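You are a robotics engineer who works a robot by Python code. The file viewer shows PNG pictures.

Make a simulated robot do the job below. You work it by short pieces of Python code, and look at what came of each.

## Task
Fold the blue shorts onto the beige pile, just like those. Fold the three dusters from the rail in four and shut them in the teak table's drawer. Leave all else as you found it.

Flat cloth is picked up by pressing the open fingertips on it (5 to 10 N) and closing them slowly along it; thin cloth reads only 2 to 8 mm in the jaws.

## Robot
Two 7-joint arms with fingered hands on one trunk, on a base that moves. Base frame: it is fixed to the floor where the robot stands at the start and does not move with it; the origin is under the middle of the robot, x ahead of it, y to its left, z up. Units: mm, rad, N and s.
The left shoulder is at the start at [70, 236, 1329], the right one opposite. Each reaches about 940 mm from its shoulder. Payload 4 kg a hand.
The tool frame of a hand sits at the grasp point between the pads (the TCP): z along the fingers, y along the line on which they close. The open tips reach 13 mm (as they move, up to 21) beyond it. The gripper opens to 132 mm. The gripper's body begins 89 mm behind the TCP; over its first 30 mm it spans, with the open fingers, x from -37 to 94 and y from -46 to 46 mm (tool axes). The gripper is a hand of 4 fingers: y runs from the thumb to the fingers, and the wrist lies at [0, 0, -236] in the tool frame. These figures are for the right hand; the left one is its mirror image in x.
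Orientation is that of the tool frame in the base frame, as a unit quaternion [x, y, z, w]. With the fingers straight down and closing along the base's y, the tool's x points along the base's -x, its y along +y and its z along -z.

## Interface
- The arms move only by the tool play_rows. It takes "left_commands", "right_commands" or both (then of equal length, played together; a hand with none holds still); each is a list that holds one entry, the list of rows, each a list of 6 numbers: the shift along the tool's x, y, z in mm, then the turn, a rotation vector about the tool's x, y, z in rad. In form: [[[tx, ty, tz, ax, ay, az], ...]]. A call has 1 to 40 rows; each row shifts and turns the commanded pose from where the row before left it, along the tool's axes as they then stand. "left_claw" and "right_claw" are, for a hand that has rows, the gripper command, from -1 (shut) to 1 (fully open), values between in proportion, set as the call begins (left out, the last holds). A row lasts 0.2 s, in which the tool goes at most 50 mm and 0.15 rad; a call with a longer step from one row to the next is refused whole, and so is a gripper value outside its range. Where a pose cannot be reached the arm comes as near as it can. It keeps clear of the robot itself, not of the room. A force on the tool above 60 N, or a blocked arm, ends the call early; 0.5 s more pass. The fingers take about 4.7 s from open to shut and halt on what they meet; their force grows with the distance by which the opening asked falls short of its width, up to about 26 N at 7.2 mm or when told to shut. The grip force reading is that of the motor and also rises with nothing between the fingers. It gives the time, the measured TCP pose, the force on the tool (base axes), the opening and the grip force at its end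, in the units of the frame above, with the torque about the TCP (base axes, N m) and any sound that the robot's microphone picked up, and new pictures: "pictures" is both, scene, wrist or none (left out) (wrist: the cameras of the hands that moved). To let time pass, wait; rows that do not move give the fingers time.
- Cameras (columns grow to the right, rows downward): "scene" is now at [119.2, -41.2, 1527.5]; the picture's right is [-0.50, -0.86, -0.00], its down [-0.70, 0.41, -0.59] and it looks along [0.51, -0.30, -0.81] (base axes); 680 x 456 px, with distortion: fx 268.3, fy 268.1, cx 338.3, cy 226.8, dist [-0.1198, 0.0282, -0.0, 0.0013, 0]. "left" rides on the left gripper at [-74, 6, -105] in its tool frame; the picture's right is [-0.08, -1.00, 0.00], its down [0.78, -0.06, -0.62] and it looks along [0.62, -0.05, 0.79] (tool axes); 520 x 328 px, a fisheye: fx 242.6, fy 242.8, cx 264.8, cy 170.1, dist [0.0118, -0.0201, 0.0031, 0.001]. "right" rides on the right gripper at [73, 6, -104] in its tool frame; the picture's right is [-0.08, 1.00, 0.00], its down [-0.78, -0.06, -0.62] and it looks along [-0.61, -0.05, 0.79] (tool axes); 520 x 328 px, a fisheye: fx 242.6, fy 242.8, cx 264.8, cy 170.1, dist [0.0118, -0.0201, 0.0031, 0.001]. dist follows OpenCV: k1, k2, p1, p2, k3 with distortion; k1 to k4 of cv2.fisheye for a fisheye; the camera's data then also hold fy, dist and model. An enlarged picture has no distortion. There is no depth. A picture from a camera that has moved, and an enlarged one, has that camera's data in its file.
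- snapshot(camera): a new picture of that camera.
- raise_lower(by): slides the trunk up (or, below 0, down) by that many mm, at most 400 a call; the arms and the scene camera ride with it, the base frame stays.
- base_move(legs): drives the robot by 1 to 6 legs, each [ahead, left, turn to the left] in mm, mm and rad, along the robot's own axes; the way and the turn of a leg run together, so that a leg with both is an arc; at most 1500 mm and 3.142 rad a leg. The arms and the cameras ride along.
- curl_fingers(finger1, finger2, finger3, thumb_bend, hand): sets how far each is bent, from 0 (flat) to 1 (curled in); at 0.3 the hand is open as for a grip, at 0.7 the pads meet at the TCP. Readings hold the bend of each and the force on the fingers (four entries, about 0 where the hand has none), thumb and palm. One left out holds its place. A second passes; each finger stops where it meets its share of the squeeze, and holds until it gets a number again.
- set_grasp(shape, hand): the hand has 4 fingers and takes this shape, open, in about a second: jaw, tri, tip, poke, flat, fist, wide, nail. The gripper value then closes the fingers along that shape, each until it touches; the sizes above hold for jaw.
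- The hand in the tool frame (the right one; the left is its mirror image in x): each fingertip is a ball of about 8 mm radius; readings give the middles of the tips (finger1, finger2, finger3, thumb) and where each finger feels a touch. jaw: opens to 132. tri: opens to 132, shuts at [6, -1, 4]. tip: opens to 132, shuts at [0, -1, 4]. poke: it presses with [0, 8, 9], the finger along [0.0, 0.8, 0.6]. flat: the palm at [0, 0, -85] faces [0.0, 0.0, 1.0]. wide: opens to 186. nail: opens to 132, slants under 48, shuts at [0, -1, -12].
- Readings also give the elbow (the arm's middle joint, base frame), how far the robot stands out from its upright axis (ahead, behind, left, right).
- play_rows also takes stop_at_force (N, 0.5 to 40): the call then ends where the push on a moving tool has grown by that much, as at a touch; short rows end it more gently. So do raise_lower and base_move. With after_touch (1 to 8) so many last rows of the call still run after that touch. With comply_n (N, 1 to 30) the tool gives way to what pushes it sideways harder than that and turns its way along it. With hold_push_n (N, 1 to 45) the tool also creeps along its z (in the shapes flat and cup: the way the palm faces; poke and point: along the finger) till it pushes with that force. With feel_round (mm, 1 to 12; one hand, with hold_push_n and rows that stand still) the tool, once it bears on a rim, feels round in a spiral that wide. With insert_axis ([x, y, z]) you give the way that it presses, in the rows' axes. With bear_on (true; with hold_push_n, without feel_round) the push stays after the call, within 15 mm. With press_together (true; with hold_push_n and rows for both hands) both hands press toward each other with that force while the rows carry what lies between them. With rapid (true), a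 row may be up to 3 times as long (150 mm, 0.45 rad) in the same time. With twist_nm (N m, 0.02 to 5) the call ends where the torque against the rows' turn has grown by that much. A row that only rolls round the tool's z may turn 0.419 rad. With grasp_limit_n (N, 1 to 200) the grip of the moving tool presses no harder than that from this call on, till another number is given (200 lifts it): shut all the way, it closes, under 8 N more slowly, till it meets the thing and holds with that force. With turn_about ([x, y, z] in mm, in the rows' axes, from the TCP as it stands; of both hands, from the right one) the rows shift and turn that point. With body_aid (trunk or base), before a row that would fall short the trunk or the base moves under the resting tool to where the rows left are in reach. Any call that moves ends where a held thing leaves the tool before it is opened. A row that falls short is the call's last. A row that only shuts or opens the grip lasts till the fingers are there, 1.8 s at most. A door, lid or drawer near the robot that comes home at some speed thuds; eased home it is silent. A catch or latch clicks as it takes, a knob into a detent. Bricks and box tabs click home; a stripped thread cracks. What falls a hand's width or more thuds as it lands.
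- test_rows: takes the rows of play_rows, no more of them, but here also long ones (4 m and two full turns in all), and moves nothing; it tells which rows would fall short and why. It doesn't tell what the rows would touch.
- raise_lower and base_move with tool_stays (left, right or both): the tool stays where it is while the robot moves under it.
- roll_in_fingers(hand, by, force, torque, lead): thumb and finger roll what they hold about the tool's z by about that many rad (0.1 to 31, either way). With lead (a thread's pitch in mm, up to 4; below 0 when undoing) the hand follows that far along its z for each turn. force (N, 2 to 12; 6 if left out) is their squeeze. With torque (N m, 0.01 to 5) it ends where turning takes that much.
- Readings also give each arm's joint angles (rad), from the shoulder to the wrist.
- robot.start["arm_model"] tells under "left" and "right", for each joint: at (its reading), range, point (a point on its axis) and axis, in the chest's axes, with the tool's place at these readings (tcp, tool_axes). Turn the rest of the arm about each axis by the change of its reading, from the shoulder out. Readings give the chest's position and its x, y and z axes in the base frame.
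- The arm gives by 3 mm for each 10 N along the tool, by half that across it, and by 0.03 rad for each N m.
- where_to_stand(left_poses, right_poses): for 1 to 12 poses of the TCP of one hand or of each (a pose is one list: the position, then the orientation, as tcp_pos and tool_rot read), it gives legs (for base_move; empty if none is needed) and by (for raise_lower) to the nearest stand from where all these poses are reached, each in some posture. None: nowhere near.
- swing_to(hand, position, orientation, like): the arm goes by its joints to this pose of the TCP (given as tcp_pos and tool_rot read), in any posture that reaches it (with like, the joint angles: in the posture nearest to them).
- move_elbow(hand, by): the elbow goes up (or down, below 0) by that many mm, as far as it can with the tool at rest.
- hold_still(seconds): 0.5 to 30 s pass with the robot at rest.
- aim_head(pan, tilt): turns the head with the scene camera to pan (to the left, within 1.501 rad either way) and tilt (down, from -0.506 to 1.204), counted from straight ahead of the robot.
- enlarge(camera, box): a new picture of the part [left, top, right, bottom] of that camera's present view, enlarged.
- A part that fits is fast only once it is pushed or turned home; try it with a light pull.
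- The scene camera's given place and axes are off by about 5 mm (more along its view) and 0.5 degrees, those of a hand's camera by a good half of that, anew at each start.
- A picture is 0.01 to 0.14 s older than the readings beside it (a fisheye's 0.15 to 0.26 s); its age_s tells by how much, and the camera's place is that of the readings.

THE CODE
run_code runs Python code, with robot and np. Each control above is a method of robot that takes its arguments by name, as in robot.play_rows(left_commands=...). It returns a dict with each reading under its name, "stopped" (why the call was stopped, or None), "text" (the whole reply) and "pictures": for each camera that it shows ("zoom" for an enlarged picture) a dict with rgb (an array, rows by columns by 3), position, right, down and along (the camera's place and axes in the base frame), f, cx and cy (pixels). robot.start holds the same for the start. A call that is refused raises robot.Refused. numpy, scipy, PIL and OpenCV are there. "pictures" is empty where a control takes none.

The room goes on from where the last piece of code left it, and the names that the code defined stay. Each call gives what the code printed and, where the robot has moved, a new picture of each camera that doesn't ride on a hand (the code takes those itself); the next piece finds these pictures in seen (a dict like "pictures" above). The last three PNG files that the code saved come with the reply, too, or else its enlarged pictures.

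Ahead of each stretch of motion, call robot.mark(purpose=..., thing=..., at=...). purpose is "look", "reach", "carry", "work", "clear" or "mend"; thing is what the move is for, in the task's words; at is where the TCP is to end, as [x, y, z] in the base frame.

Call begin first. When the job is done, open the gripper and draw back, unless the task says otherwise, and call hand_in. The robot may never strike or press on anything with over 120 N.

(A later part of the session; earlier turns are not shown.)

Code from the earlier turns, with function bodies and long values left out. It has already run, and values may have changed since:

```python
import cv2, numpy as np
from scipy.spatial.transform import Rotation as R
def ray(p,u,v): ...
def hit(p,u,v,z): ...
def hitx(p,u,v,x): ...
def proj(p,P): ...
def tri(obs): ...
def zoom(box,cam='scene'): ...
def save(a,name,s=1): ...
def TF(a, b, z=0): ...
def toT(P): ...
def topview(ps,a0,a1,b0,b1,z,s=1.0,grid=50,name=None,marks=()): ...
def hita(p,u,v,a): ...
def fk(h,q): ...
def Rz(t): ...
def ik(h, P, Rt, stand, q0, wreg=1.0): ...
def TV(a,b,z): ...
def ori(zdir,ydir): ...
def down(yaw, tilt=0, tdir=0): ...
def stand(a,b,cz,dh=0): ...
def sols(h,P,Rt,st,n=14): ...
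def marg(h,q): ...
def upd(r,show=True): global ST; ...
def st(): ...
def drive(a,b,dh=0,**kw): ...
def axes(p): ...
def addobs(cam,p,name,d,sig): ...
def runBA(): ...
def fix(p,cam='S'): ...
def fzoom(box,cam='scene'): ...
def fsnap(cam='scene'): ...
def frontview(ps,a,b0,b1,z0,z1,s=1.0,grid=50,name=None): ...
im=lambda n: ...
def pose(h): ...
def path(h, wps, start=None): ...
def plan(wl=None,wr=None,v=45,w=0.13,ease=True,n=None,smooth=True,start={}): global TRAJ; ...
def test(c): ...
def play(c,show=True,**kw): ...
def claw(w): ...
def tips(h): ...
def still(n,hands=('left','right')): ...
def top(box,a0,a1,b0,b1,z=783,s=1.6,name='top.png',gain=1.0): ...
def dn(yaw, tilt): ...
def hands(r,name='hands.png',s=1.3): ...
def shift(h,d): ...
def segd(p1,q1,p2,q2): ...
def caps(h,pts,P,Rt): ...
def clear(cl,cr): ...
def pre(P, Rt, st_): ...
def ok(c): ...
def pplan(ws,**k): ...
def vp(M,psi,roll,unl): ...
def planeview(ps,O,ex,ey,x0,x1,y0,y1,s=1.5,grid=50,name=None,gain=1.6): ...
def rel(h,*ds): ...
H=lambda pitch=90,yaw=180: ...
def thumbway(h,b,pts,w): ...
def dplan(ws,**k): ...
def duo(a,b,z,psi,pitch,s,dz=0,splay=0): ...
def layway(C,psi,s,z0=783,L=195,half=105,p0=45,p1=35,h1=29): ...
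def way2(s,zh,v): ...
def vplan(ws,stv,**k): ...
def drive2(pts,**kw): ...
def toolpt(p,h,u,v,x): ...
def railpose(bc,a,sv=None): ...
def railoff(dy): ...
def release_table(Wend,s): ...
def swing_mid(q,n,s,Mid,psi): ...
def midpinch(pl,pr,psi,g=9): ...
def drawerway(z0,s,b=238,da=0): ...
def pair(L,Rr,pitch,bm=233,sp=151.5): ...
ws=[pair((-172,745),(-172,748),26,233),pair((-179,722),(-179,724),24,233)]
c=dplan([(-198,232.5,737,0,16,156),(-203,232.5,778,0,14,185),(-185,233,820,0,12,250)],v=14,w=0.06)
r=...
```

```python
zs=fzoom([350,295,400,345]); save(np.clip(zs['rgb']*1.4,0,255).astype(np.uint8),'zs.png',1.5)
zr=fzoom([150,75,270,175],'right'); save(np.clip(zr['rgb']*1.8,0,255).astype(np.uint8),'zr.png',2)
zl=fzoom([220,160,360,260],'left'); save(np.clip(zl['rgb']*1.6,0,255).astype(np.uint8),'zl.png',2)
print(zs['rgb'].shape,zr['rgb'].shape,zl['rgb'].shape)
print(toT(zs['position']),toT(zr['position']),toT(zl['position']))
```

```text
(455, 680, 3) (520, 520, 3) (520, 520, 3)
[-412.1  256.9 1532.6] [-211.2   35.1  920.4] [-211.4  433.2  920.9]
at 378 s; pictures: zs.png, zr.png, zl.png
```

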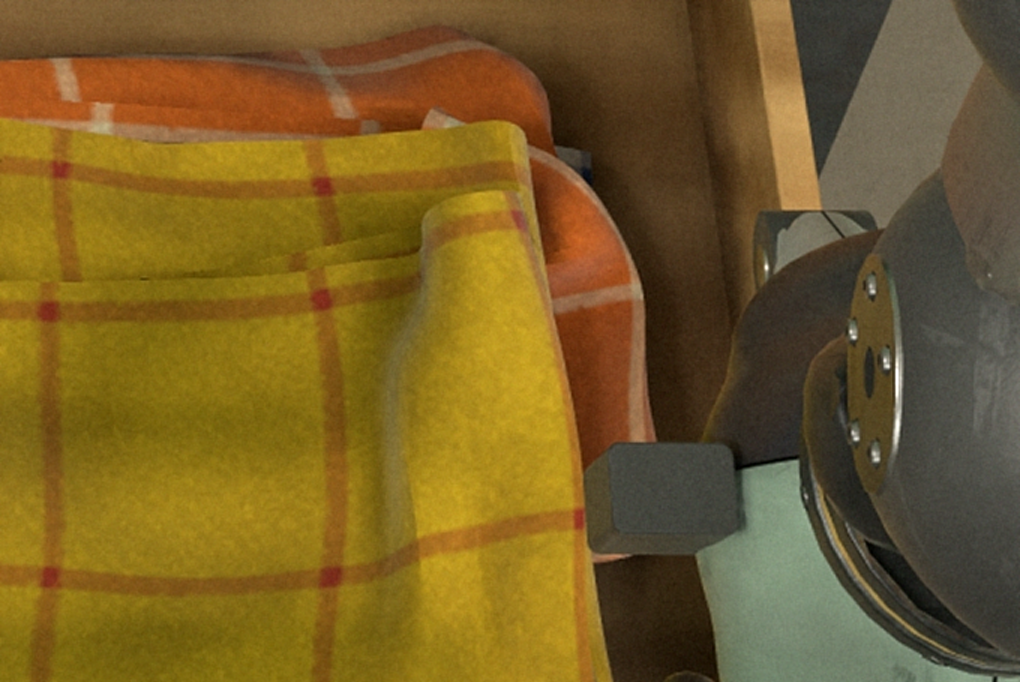

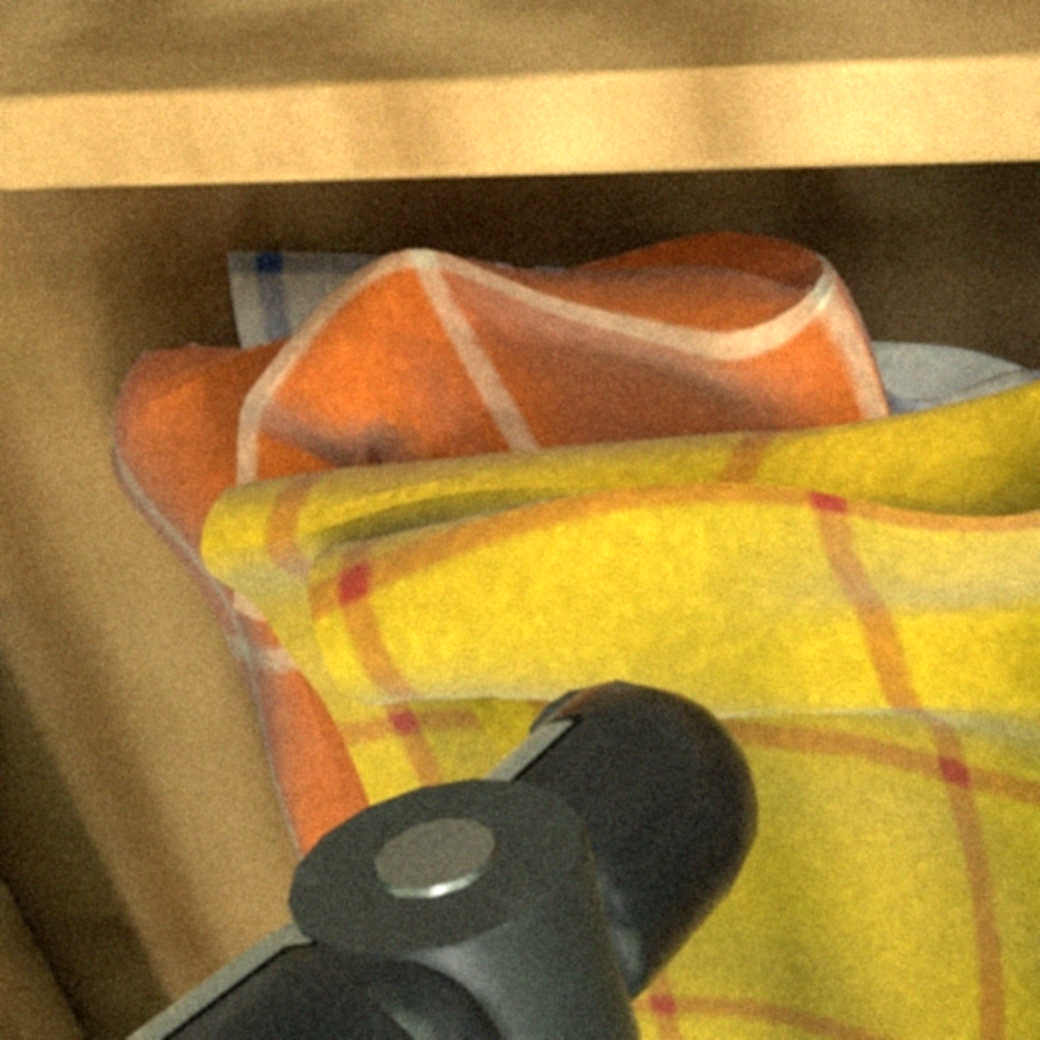

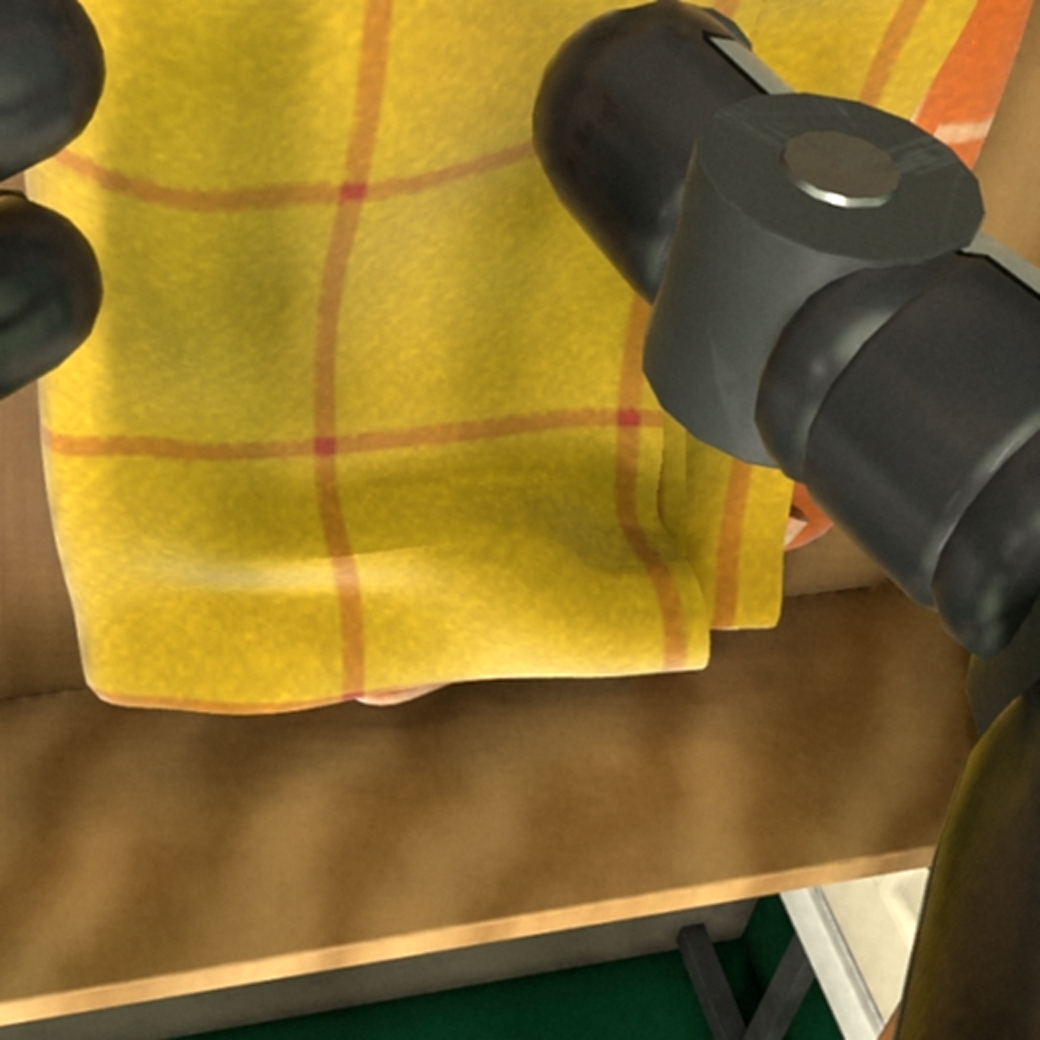

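```python
def S_(u,v): return (zs,u/1.5,v/1.5)
def R_(u,v): return (zr,u/2,v/2)
def L_(u,v): return (zl,u/2,v/2)
P={'Mx':[S_(519,220),R_(356,582)],'mid2':[S_(579,518),R_(826,502)],'mid2L':[S_(579,518),L_(352,696)],
 'x185a':[S_(321,298),L_(628,417)],'x185b':[S_(331,577),L_(325,445)],'x185bR':[S_(331,577),R_(954,770)],'x252b':[S_(50,577),L_(353,191)],
 'long185':[S_(322,185),R_(402,721)],'archtop':[S_(465,224),L_(672,625)],'Mc_L':[S_(505,192),L_(709,665)],'M2_L':[S_(508,122),L_(779,626)],'or':[S_(637,293),R_(424,260)],'long252':[S_(61,169),R_(661,1003)]}
for k,o in P.items():
    X,e=tri(o); print(k,np.round(toT(X),1),e)
```

```text
Mx [-74.4 140.5 730.5] [2.9, 2.9]
mid2 [-140.3  131.3  725.2] [0.7, 0.7]
mid2L [-136.6  129.6  714.2] [0.7, 0.7]
x185a [-75.3 184.4 691.4] [0.3, 0.3]
x185b [-142.4  185.8  691.8] [0.5, 0.5]
x185bR [-145.3  186.5  700.7] [0.5, 0.5]
x252b [-142.4  251.8  691.5] [0.4, 0.4]
long185 [-51.1 184.1 697.2] [2.7, 2.7]
archtop [-69.6 151.2 722.1] [0.6, 0.6]
Mc_L [-62.  141.6 726.5] [0.7, 0.7]
M2_L [-39.7 137.8 716.4] [0.5, 0.5]
or [-80.4 108.9 702.1] [2.5, 2.5]
long252 [-62.1 251.  691.6] [18.7, 18.7]
at 378 s; pictures: none, as the robot has not moved
```

```python
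def RL(psi,pitch): return down(180+psi,pitch,psi)
wl=[(TF(-150,290,828),RL(-35,10)),(TF(-105,185,815),RL(-78,8)),(TF(-95,149,775),RL(-90,6))]
Rr_=lambda roll,pitch,psi=0: R.from_rotvec(np.radians(roll)*TV(np.cos(np.radians(psi)),np.sin(np.radians(psi)),0)).as_matrix()@RL(psi,pitch)
wr=[(TF(-190,20,850),Rr_(8,14)),(TF(-180,-50,890),Rr_(20,18)),(TF(-170,-70,910),Rr_(25,20))]
print([np.round(toT(w[0]+w[1][:,2]*100)-toT(w[0])) for w in wr])
c=plan(wl,wr,v=26,w=0.11)
print(ok(c))
c2=plan(wl+[(TF(-95,149,722),RL(-90,6))],None,v=26,w=0.11); print(ok(c2))
```

```text
[array([ 24.,  14., -96.]), array([ 31.,  33., -89.]), array([ 34.,  40., -85.])]
17 rows: every row is in reach
True
19 rows: every row is in reach
True
at 378 s; pictures: scene
```

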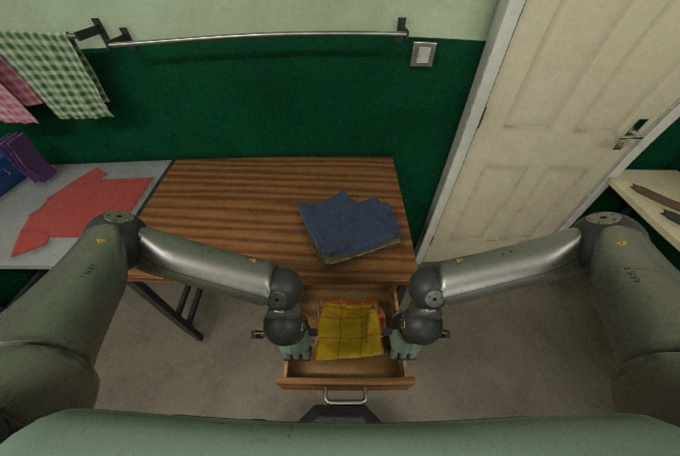

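```python
S=fsnap()
for u,v,z in ((420,262,0),(530,262,0),(560,245,0),(610,180,760),(678,235,760)): print(np.round(toT(hit(S,u,v,z))))
```

```text
[ 591. -300.    0.]
[  579. -1111.     0.]
[  728. -1439.     0.]
[  573. -1127.   760.]
[  211. -1168.   760.]
at 378 s; pictures: none, as the robot has not moved
```

```python
robot.mark(purpose='mend',thing='yellow duster',at=[float(x) for x in TF(-95,149,722)])
r=play(c,left_claw=claw(40),right_claw=claw(60),pictures='wrist'); hands(r)
print(tips('left'))
zl=fzoom([160,60,380,260],'left'); save(np.clip(zl['rgb']*1.5,0,255).astype(np.uint8),'zl.png',2)
zr=fzoom([200,60,420,260],'right'); save(np.clip(zr['rgb']*1.5,0,255).astype(np.uint8),'zr.png',2)
```

```text
t=382.1 stopped=None base=[87.0, -320.7, -0.145] T=[-545.8  256.7] cz=1326
  left T [-95.  148.9 773.7] F [0.9, 0.4, -0.4] w 39.6 g 0.1 q [1.32, -0.11, -2.06, 1.26, -0.96, -0.08, -1.74] elb [-146.   422.5 1228. ]
  right T [-170.2  -70.4  911. ] F [0.3, 0.3, -0.1] w 59.1 g 0.1 q [1.38, 1.67, -1.98, 2.26, -0.55, -0.12, -1.14] elb [-487.2 -330.2 1316. ]
[[ -72.5  176.1  766.6]
 [ -95.7  176.2  765. ]
 [-117.7  175.7  766.2]
 [ -95.   118.4  773. ]]
at 382 s; pictures: scene, hands.png, zl.png, zr.png
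```

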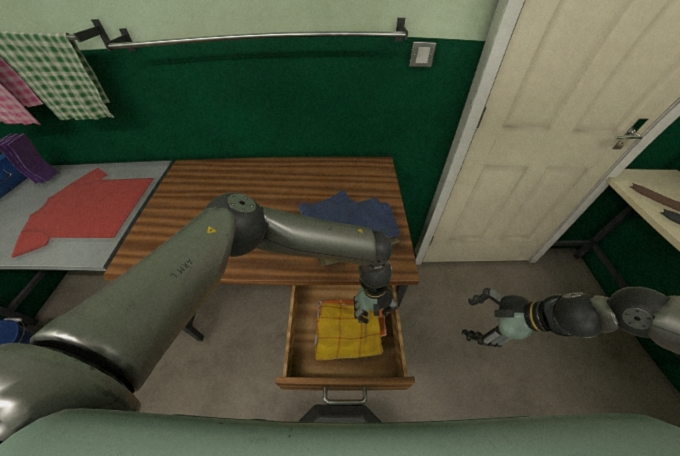

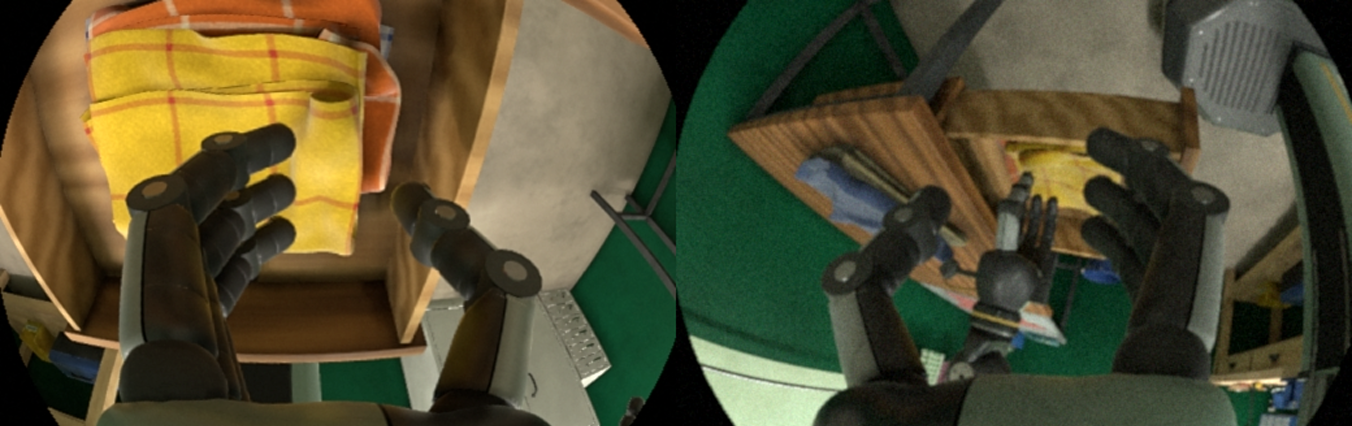

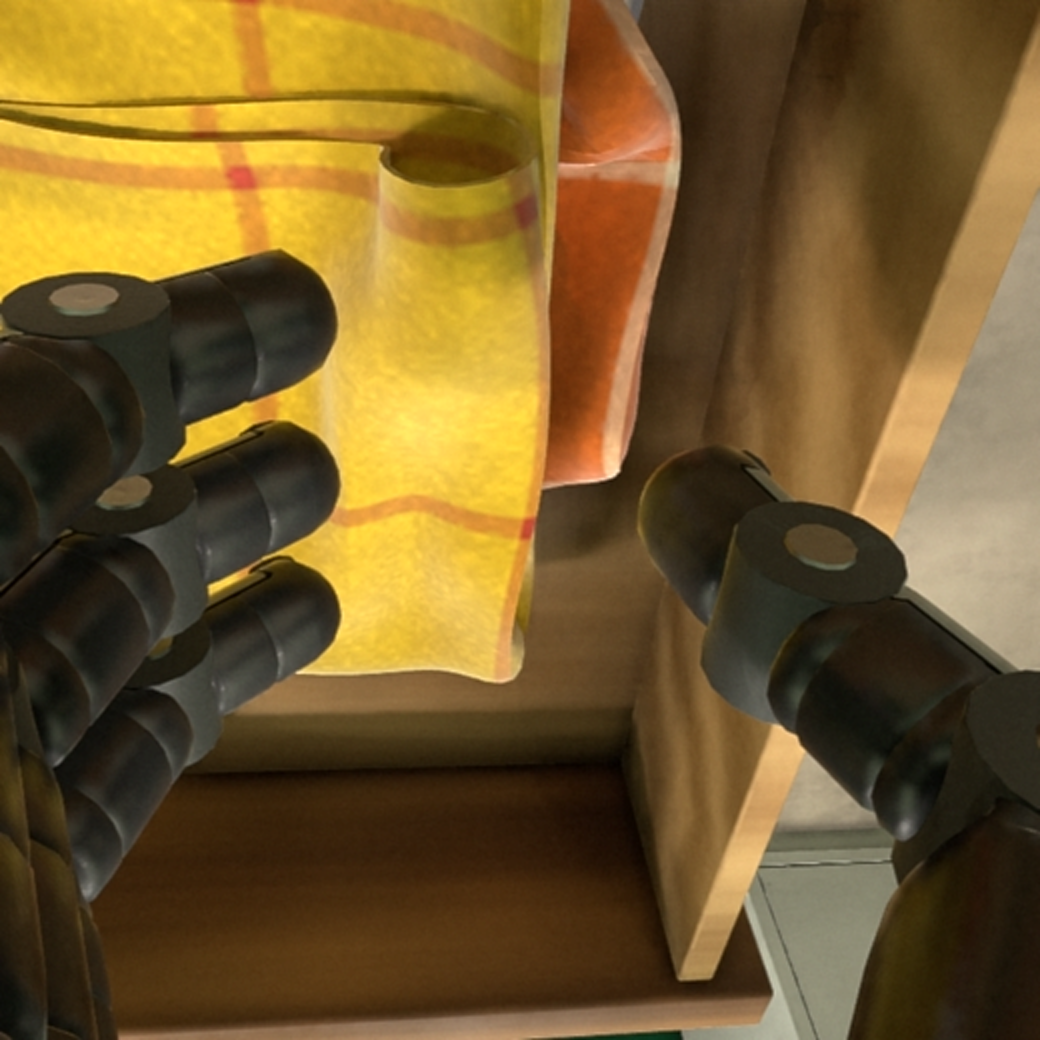

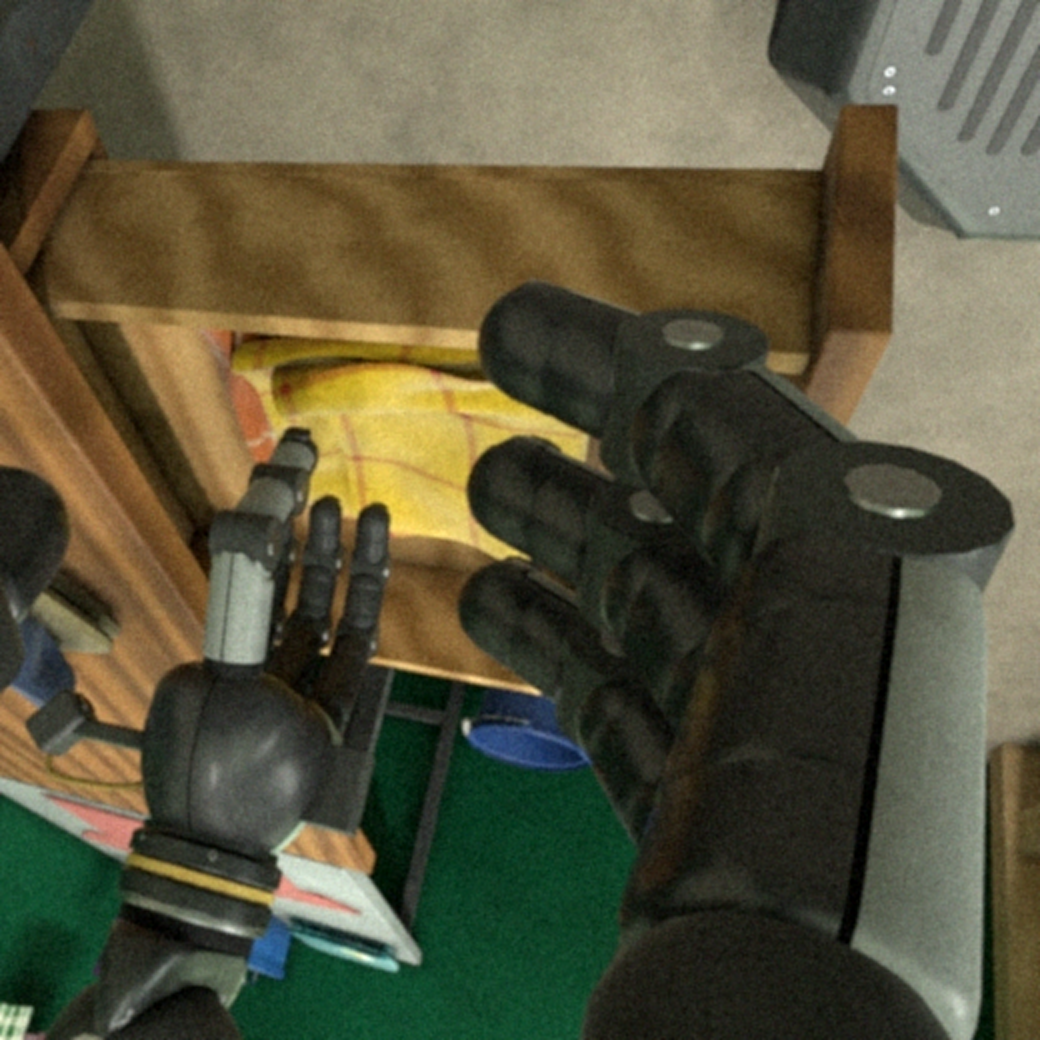

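```python
def hita(p,u,v,a):
    o,d=ray(p,u,v); oT=toT(o); dT=toT(o+d*100)-oT; t=(a-oT[0])/dT[0]; return oT+dT*t
for k,(u,v) in dict(top=(455,186),left=(381,158),right=(532,150),bot=(460,106)).items(): print(k,np.round(hita(zl,u/2,v/2,-62)),np.round(hita(zl,u/2,v/2,-66)))
for k,o in {'Mx':[S_(519,220),(zl,526/2,211/2)],'x185':[S_(321,298),(zl,240/2,178/2)],'mid2':[S_(579,518),(zl,528/2,528/2)],'or':[S_(637,293),(zl,668/2,172/2)],'Mtop':[S_(470,192),(zl,455/2,186/2)]}.items():
    X,e=tri(o); print(k,np.round(toT(X),1),e)
```

```text
top [-62. 152. 739.] [-66. 151. 726.]
left [-62. 162. 728.] [-66. 162. 714.]
right [-62. 139. 719.] [-66. 136. 705.]
bot [-62. 148. 695.] [-66. 147. 678.]
Mx [-69.3 139.2 725.4] [0.6, 0.6]
x185 [-76.1 185.4 694.8] [0.7, 0.7]
mid2 [-136.3  130.5  715.6] [0.8, 0.8]
or [-72.7 106.6 688.8] [1.0, 1.0]
Mtop [-64.5 151.  730.7] [0.4, 0.4]
at 382 s; pictures: none, as the robot has not moved
```

```python
c=plan([(TF(-86,149,721),RL(-90,0))],None,v=14,w=0.06)
if ok(c):
    r=play(c); print(tips('left'))
    zl=fzoom([180,60,380,240],'left'); save(np.clip(zl['rgb']*1.5,0,255).astype(np.uint8),'z0.png',1.6)
    r=play(still(9,('left',)),left_claw=-1,grasp_limit_n=12)
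    zl=fzoom([180,60,380,240],'left'); save(np.clip(zl['rgb']*1.5,0,255).astype(np.uint8),'z1.png',1.6)
    zr=fzoom([220,110,340,210],'right'); save(np.clip(zr['rgb']*1.7,0,255).astype(np.uint8),'zr.png',1.6)
```

```text
6 rows: every row is in reach
t=383.8 stopped=None base=[87.0, -320.7, -0.145] T=[-545.8  256.7] cz=1327
  left T [-85.7 149.6 720.8] F [1.1, 0.2, -0.2] w 39.6 g 0.2 q [1.16, -0.25, -2.06, 0.9, -1.03, -0.09, -1.91] elb [-179.   375.5 1183. ]
  right T [-170.2  -70.4  910.8] F [0.6, 0.6, -0.3] w 59.1 g 0.1 q [1.38, 1.67, -1.99, 2.26, -0.55, -0.12, -1.14] elb [-486.3 -330.2 1315.9]
[[ -63.1  177.4  716.6]
 [ -86.3  177.7  714.9]
 [-108.3  177.1  716. ]
 [ -85.7  119.4  717. ]]
t=387.9 stopped=None base=[87.0, -320.7, -0.145] T=[-545.8  256.7] cz=1327
  left T [-85.7 149.4 720.9] F [1.1, 0.3, -0.3] w 0.0 g 12.1 q [1.16, -0.25, -2.06, 0.9, -1.03, -0.09, -1.91] elb [-179.   375.5 1183. ]
  right T [-170.2  -70.5  910.7] F [0.5, 0.6, -0.1] w 59.1 g 0.1 q [1.38, 1.67, -1.99, 2.26, -0.55, -0.12, -1.14] elb [-486.3 -330.2 1315.9]
at 388 s; pictures: scene, z0.png, z1.png, zr.png
```

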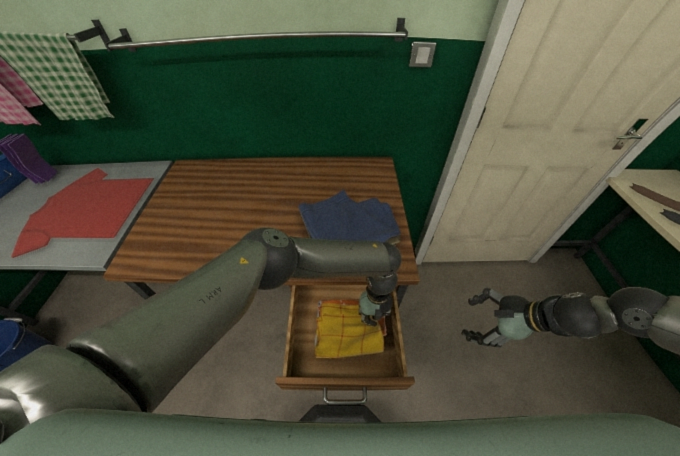

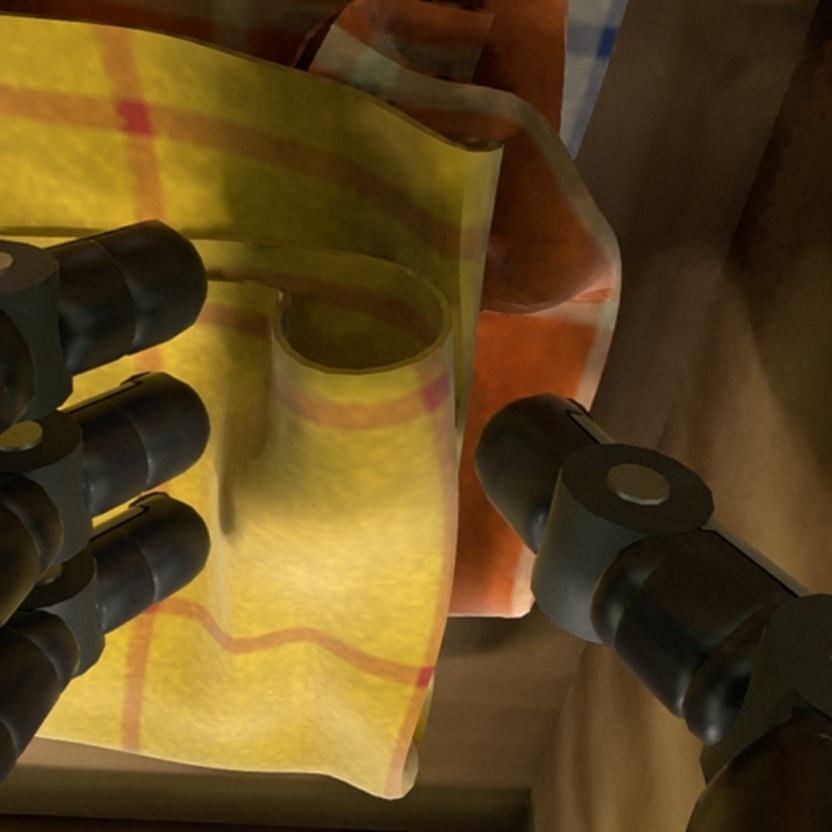

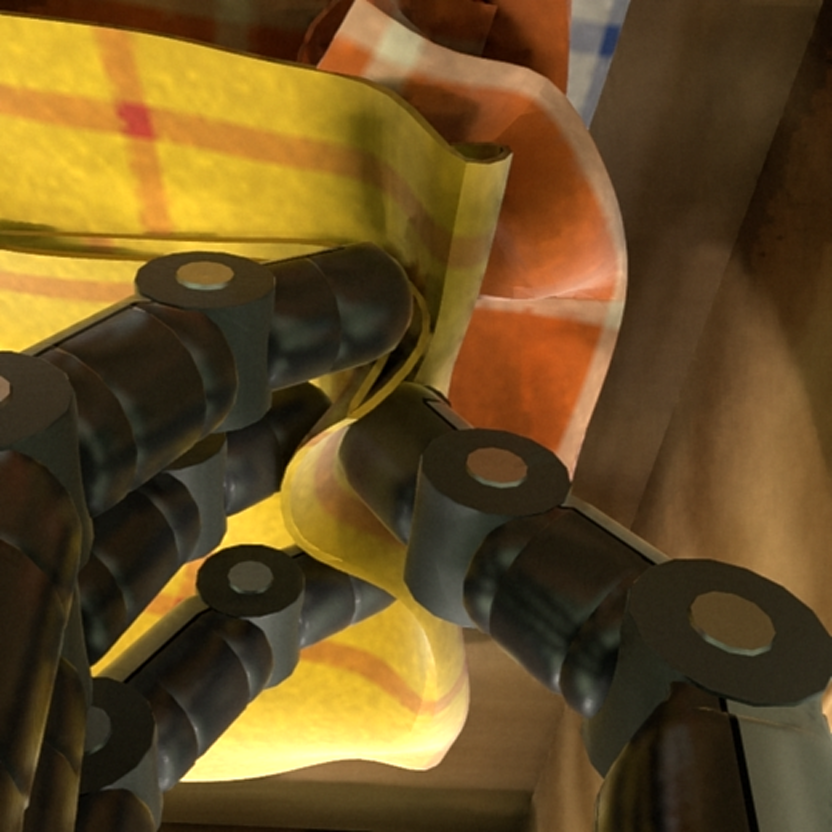

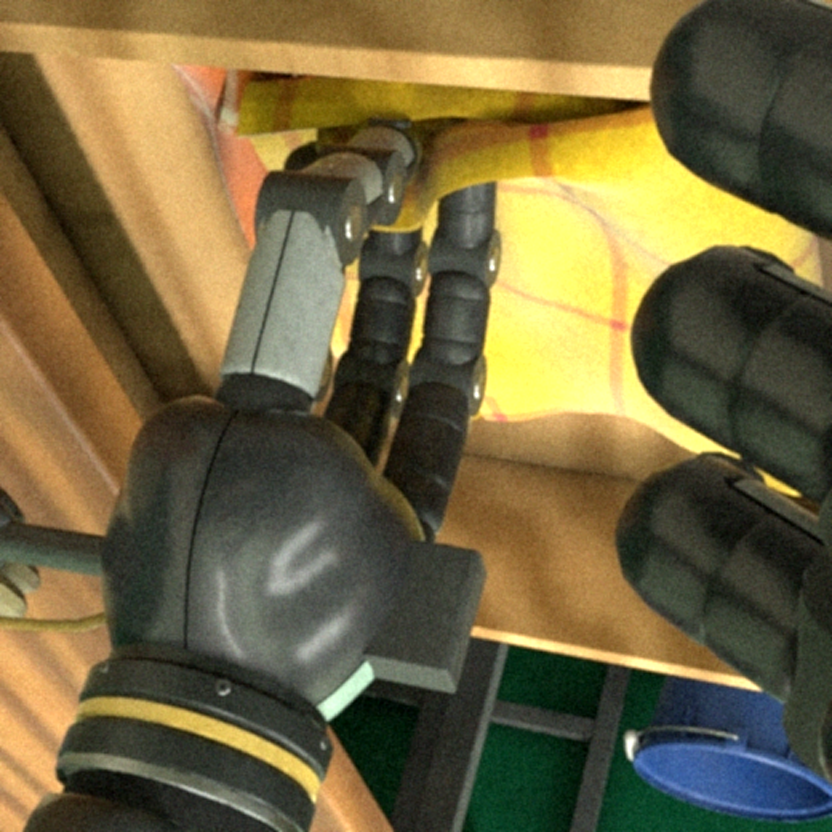

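```python
wl=[(TF(-92,156,760),RL(-90,0)),(TF(-115,180,825),RL(-82,4))]
wl2=[(TF(-130,215,920),RL(-60,14)),(TF(-115,245,1040),RL(-30,32)),(TF(-70,290,1190),RL(0,50))]
print(ok(plan(wl+wl2,None,v=24,w=0.09)))
robot.mark(purpose='mend',thing='yellow duster',at=[float(x) for x in wl2[-1][0]])
c=plan(wl,None,v=16,w=0.06)
if ok(c):
    r=play(c,pictures='wrist'); hands(r)
    z=fzoom([285,265,425,385]); save(np.clip(z['rgb']*1.3,0,255).astype(np.uint8),'z2.png',1.3)
    zr=fzoom([200,90,360,230],'right'); save(np.clip(zr['rgb']*1.5,0,255).astype(np.uint8),'zr.png',1.6)
```

```text
25 rows: every row is in reach
True
10 rows: every row is in reach
t=390.4 stopped=None base=[87.0, -320.7, -0.145] T=[-545.8  256.7] cz=1327
  left T [-114.4  179.6  825. ] F [1.3, 0.3, -0.4] w 0.0 g 12.2 q [1.32, 0.03, -1.88, 1.5, -1.17, -0.23, -1.54] elb [-139.8  468.9 1234.1]
  right T [-170.1  -70.5  910.7] F [0.5, 0.8, -0.1] w 59.1 g 0.1 q [1.38, 1.67, -1.99, 2.26, -0.55, -0.12, -1.14] elb [-486.3 -330.2 1315.9]
at 390 s; pictures: scene, hands.png, z2.png, zr.png
```

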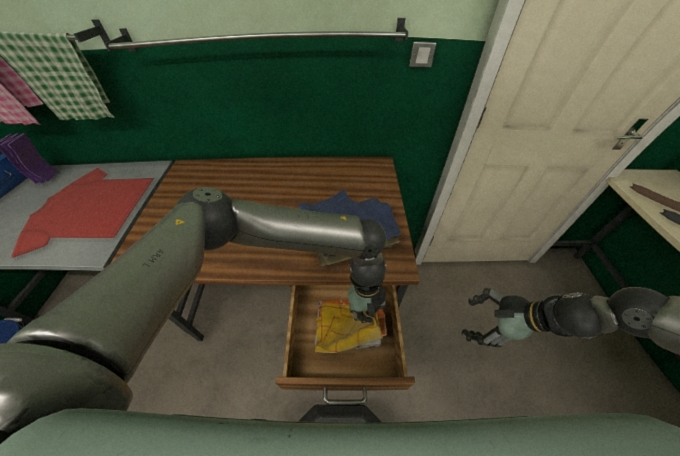

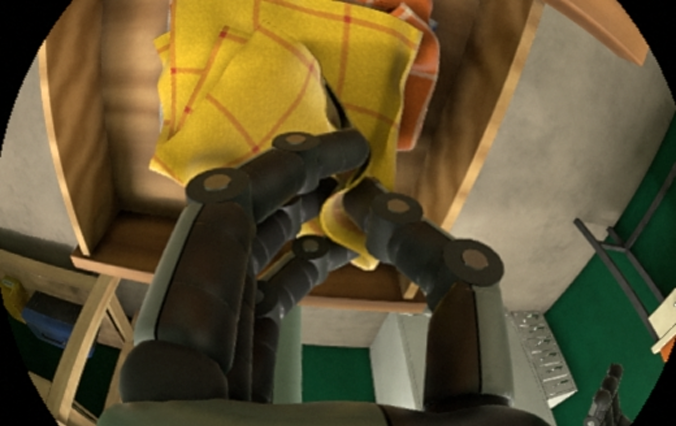

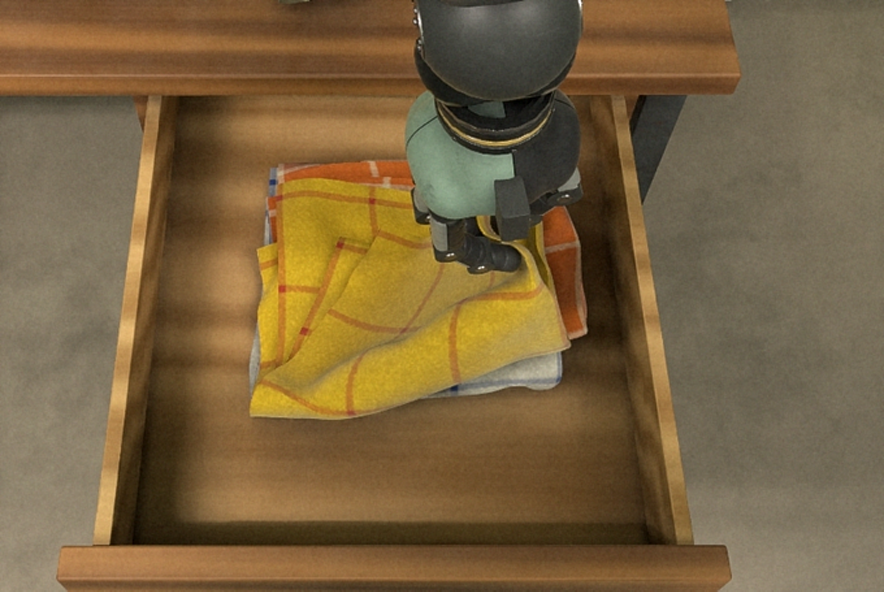

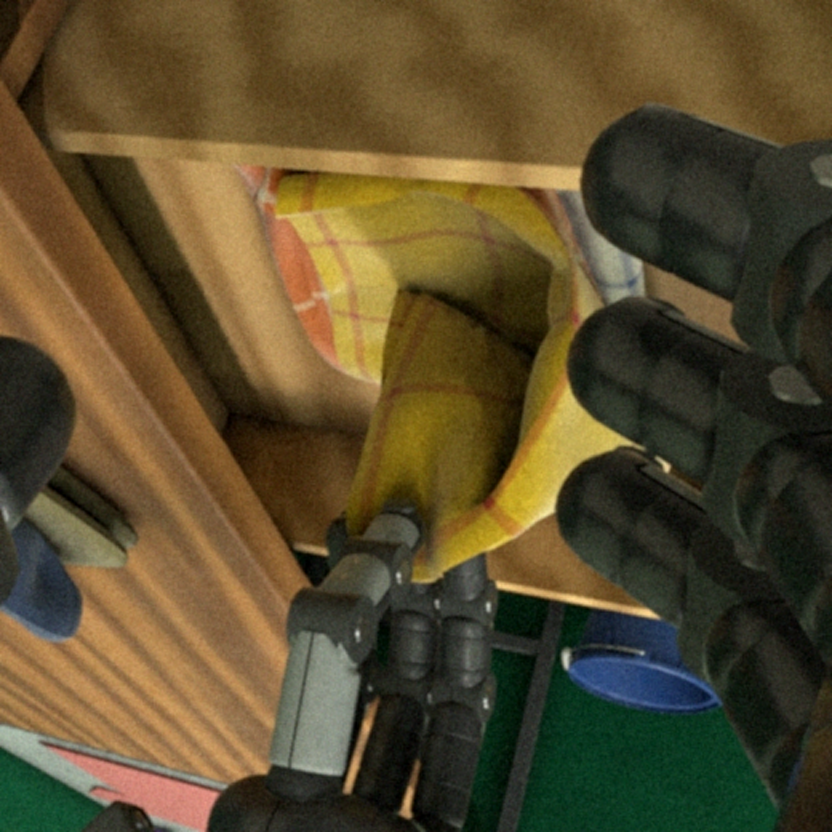

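```python
c=plan(wl2,None,v=24,w=0.09)
if ok(c):
    r=play(c,pictures='wrist')
    PL=fsnap('left'); PR=fsnap('right')
    save(np.clip(np.hstack([PL['rgb'],PR['rgb']])*1.3,0,255).astype(np.uint8),'hands.png',1.6)
    z=fzoom([240,170,460,400]); save(np.clip(z['rgb']*1.3,0,255).astype(np.uint8),'z2.png',1.5)
```

```text
21 rows: every row is in reach
t=395.0 stopped=None base=[87.0, -320.7, -0.145] T=[-545.8  256.7] cz=1326
  left T [ -68.3  289.5 1190.1] F [1.3, 1.0, 0.5] w 0.0 g 12.1 q [2.52, 0.04, -1.99, 2.43, -1.24, -0.26, 0.75] elb [-260.9  475.  1601.1]
  right T [-170.   -70.3  910.6] F [0.6, 0.9, 0.0] w 59.1 g 0.0 q [1.38, 1.67, -1.98, 2.26, -0.55, -0.12, -1.13] elb [-486.4 -330.2 1315. ]
at 396 s; pictures: scene, hands.png, z2.png
```

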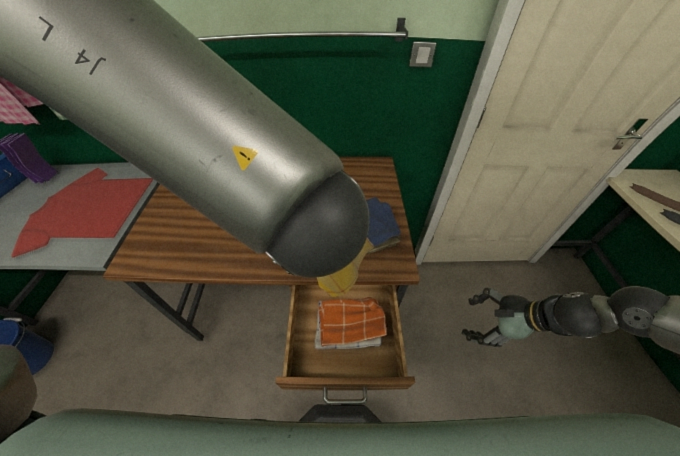

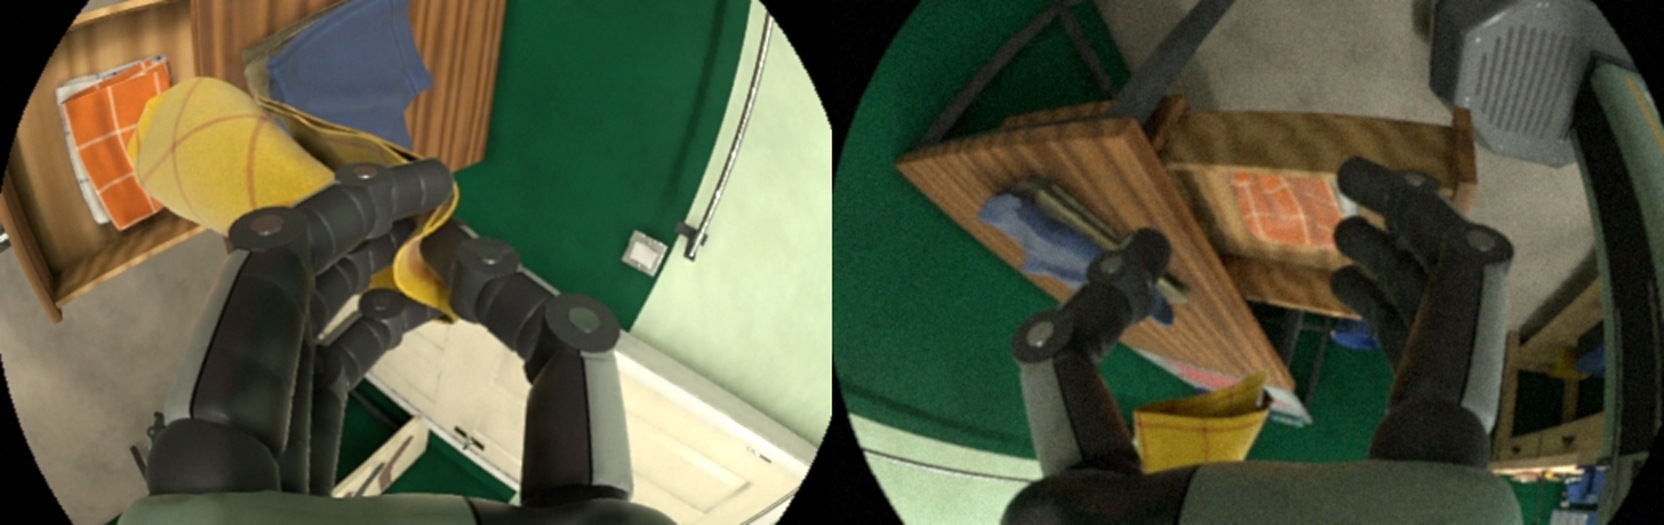

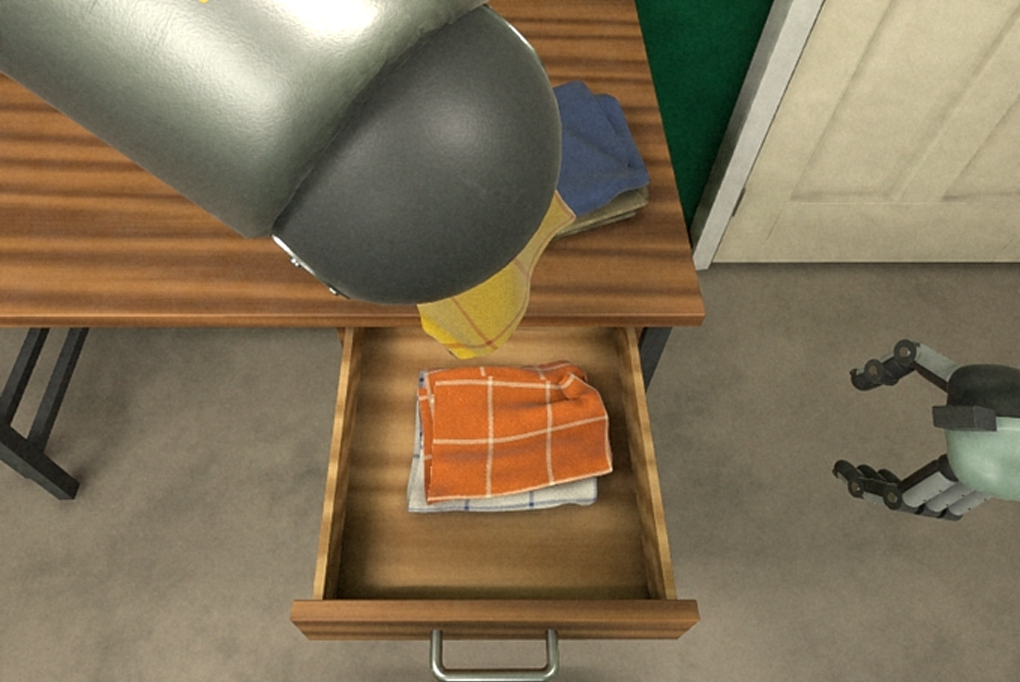

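```python
zs=fzoom([315,225,395,305]); save(np.clip(zs['rgb']*1.4,0,255).astype(np.uint8),'zs.png',1.5)
zr=fzoom([165,215,295,305],'right'); save(np.clip(zr['rgb']*1.6,0,255).astype(np.uint8),'zr.png',2)
zl=fzoom([60,20,320,220],'left'); save(np.clip(zl['rgb']*1.3,0,255).astype(np.uint8),'zl.png',2)
```

```text
at 397 s; pictures: zs.png, zr.png, zl.png
```

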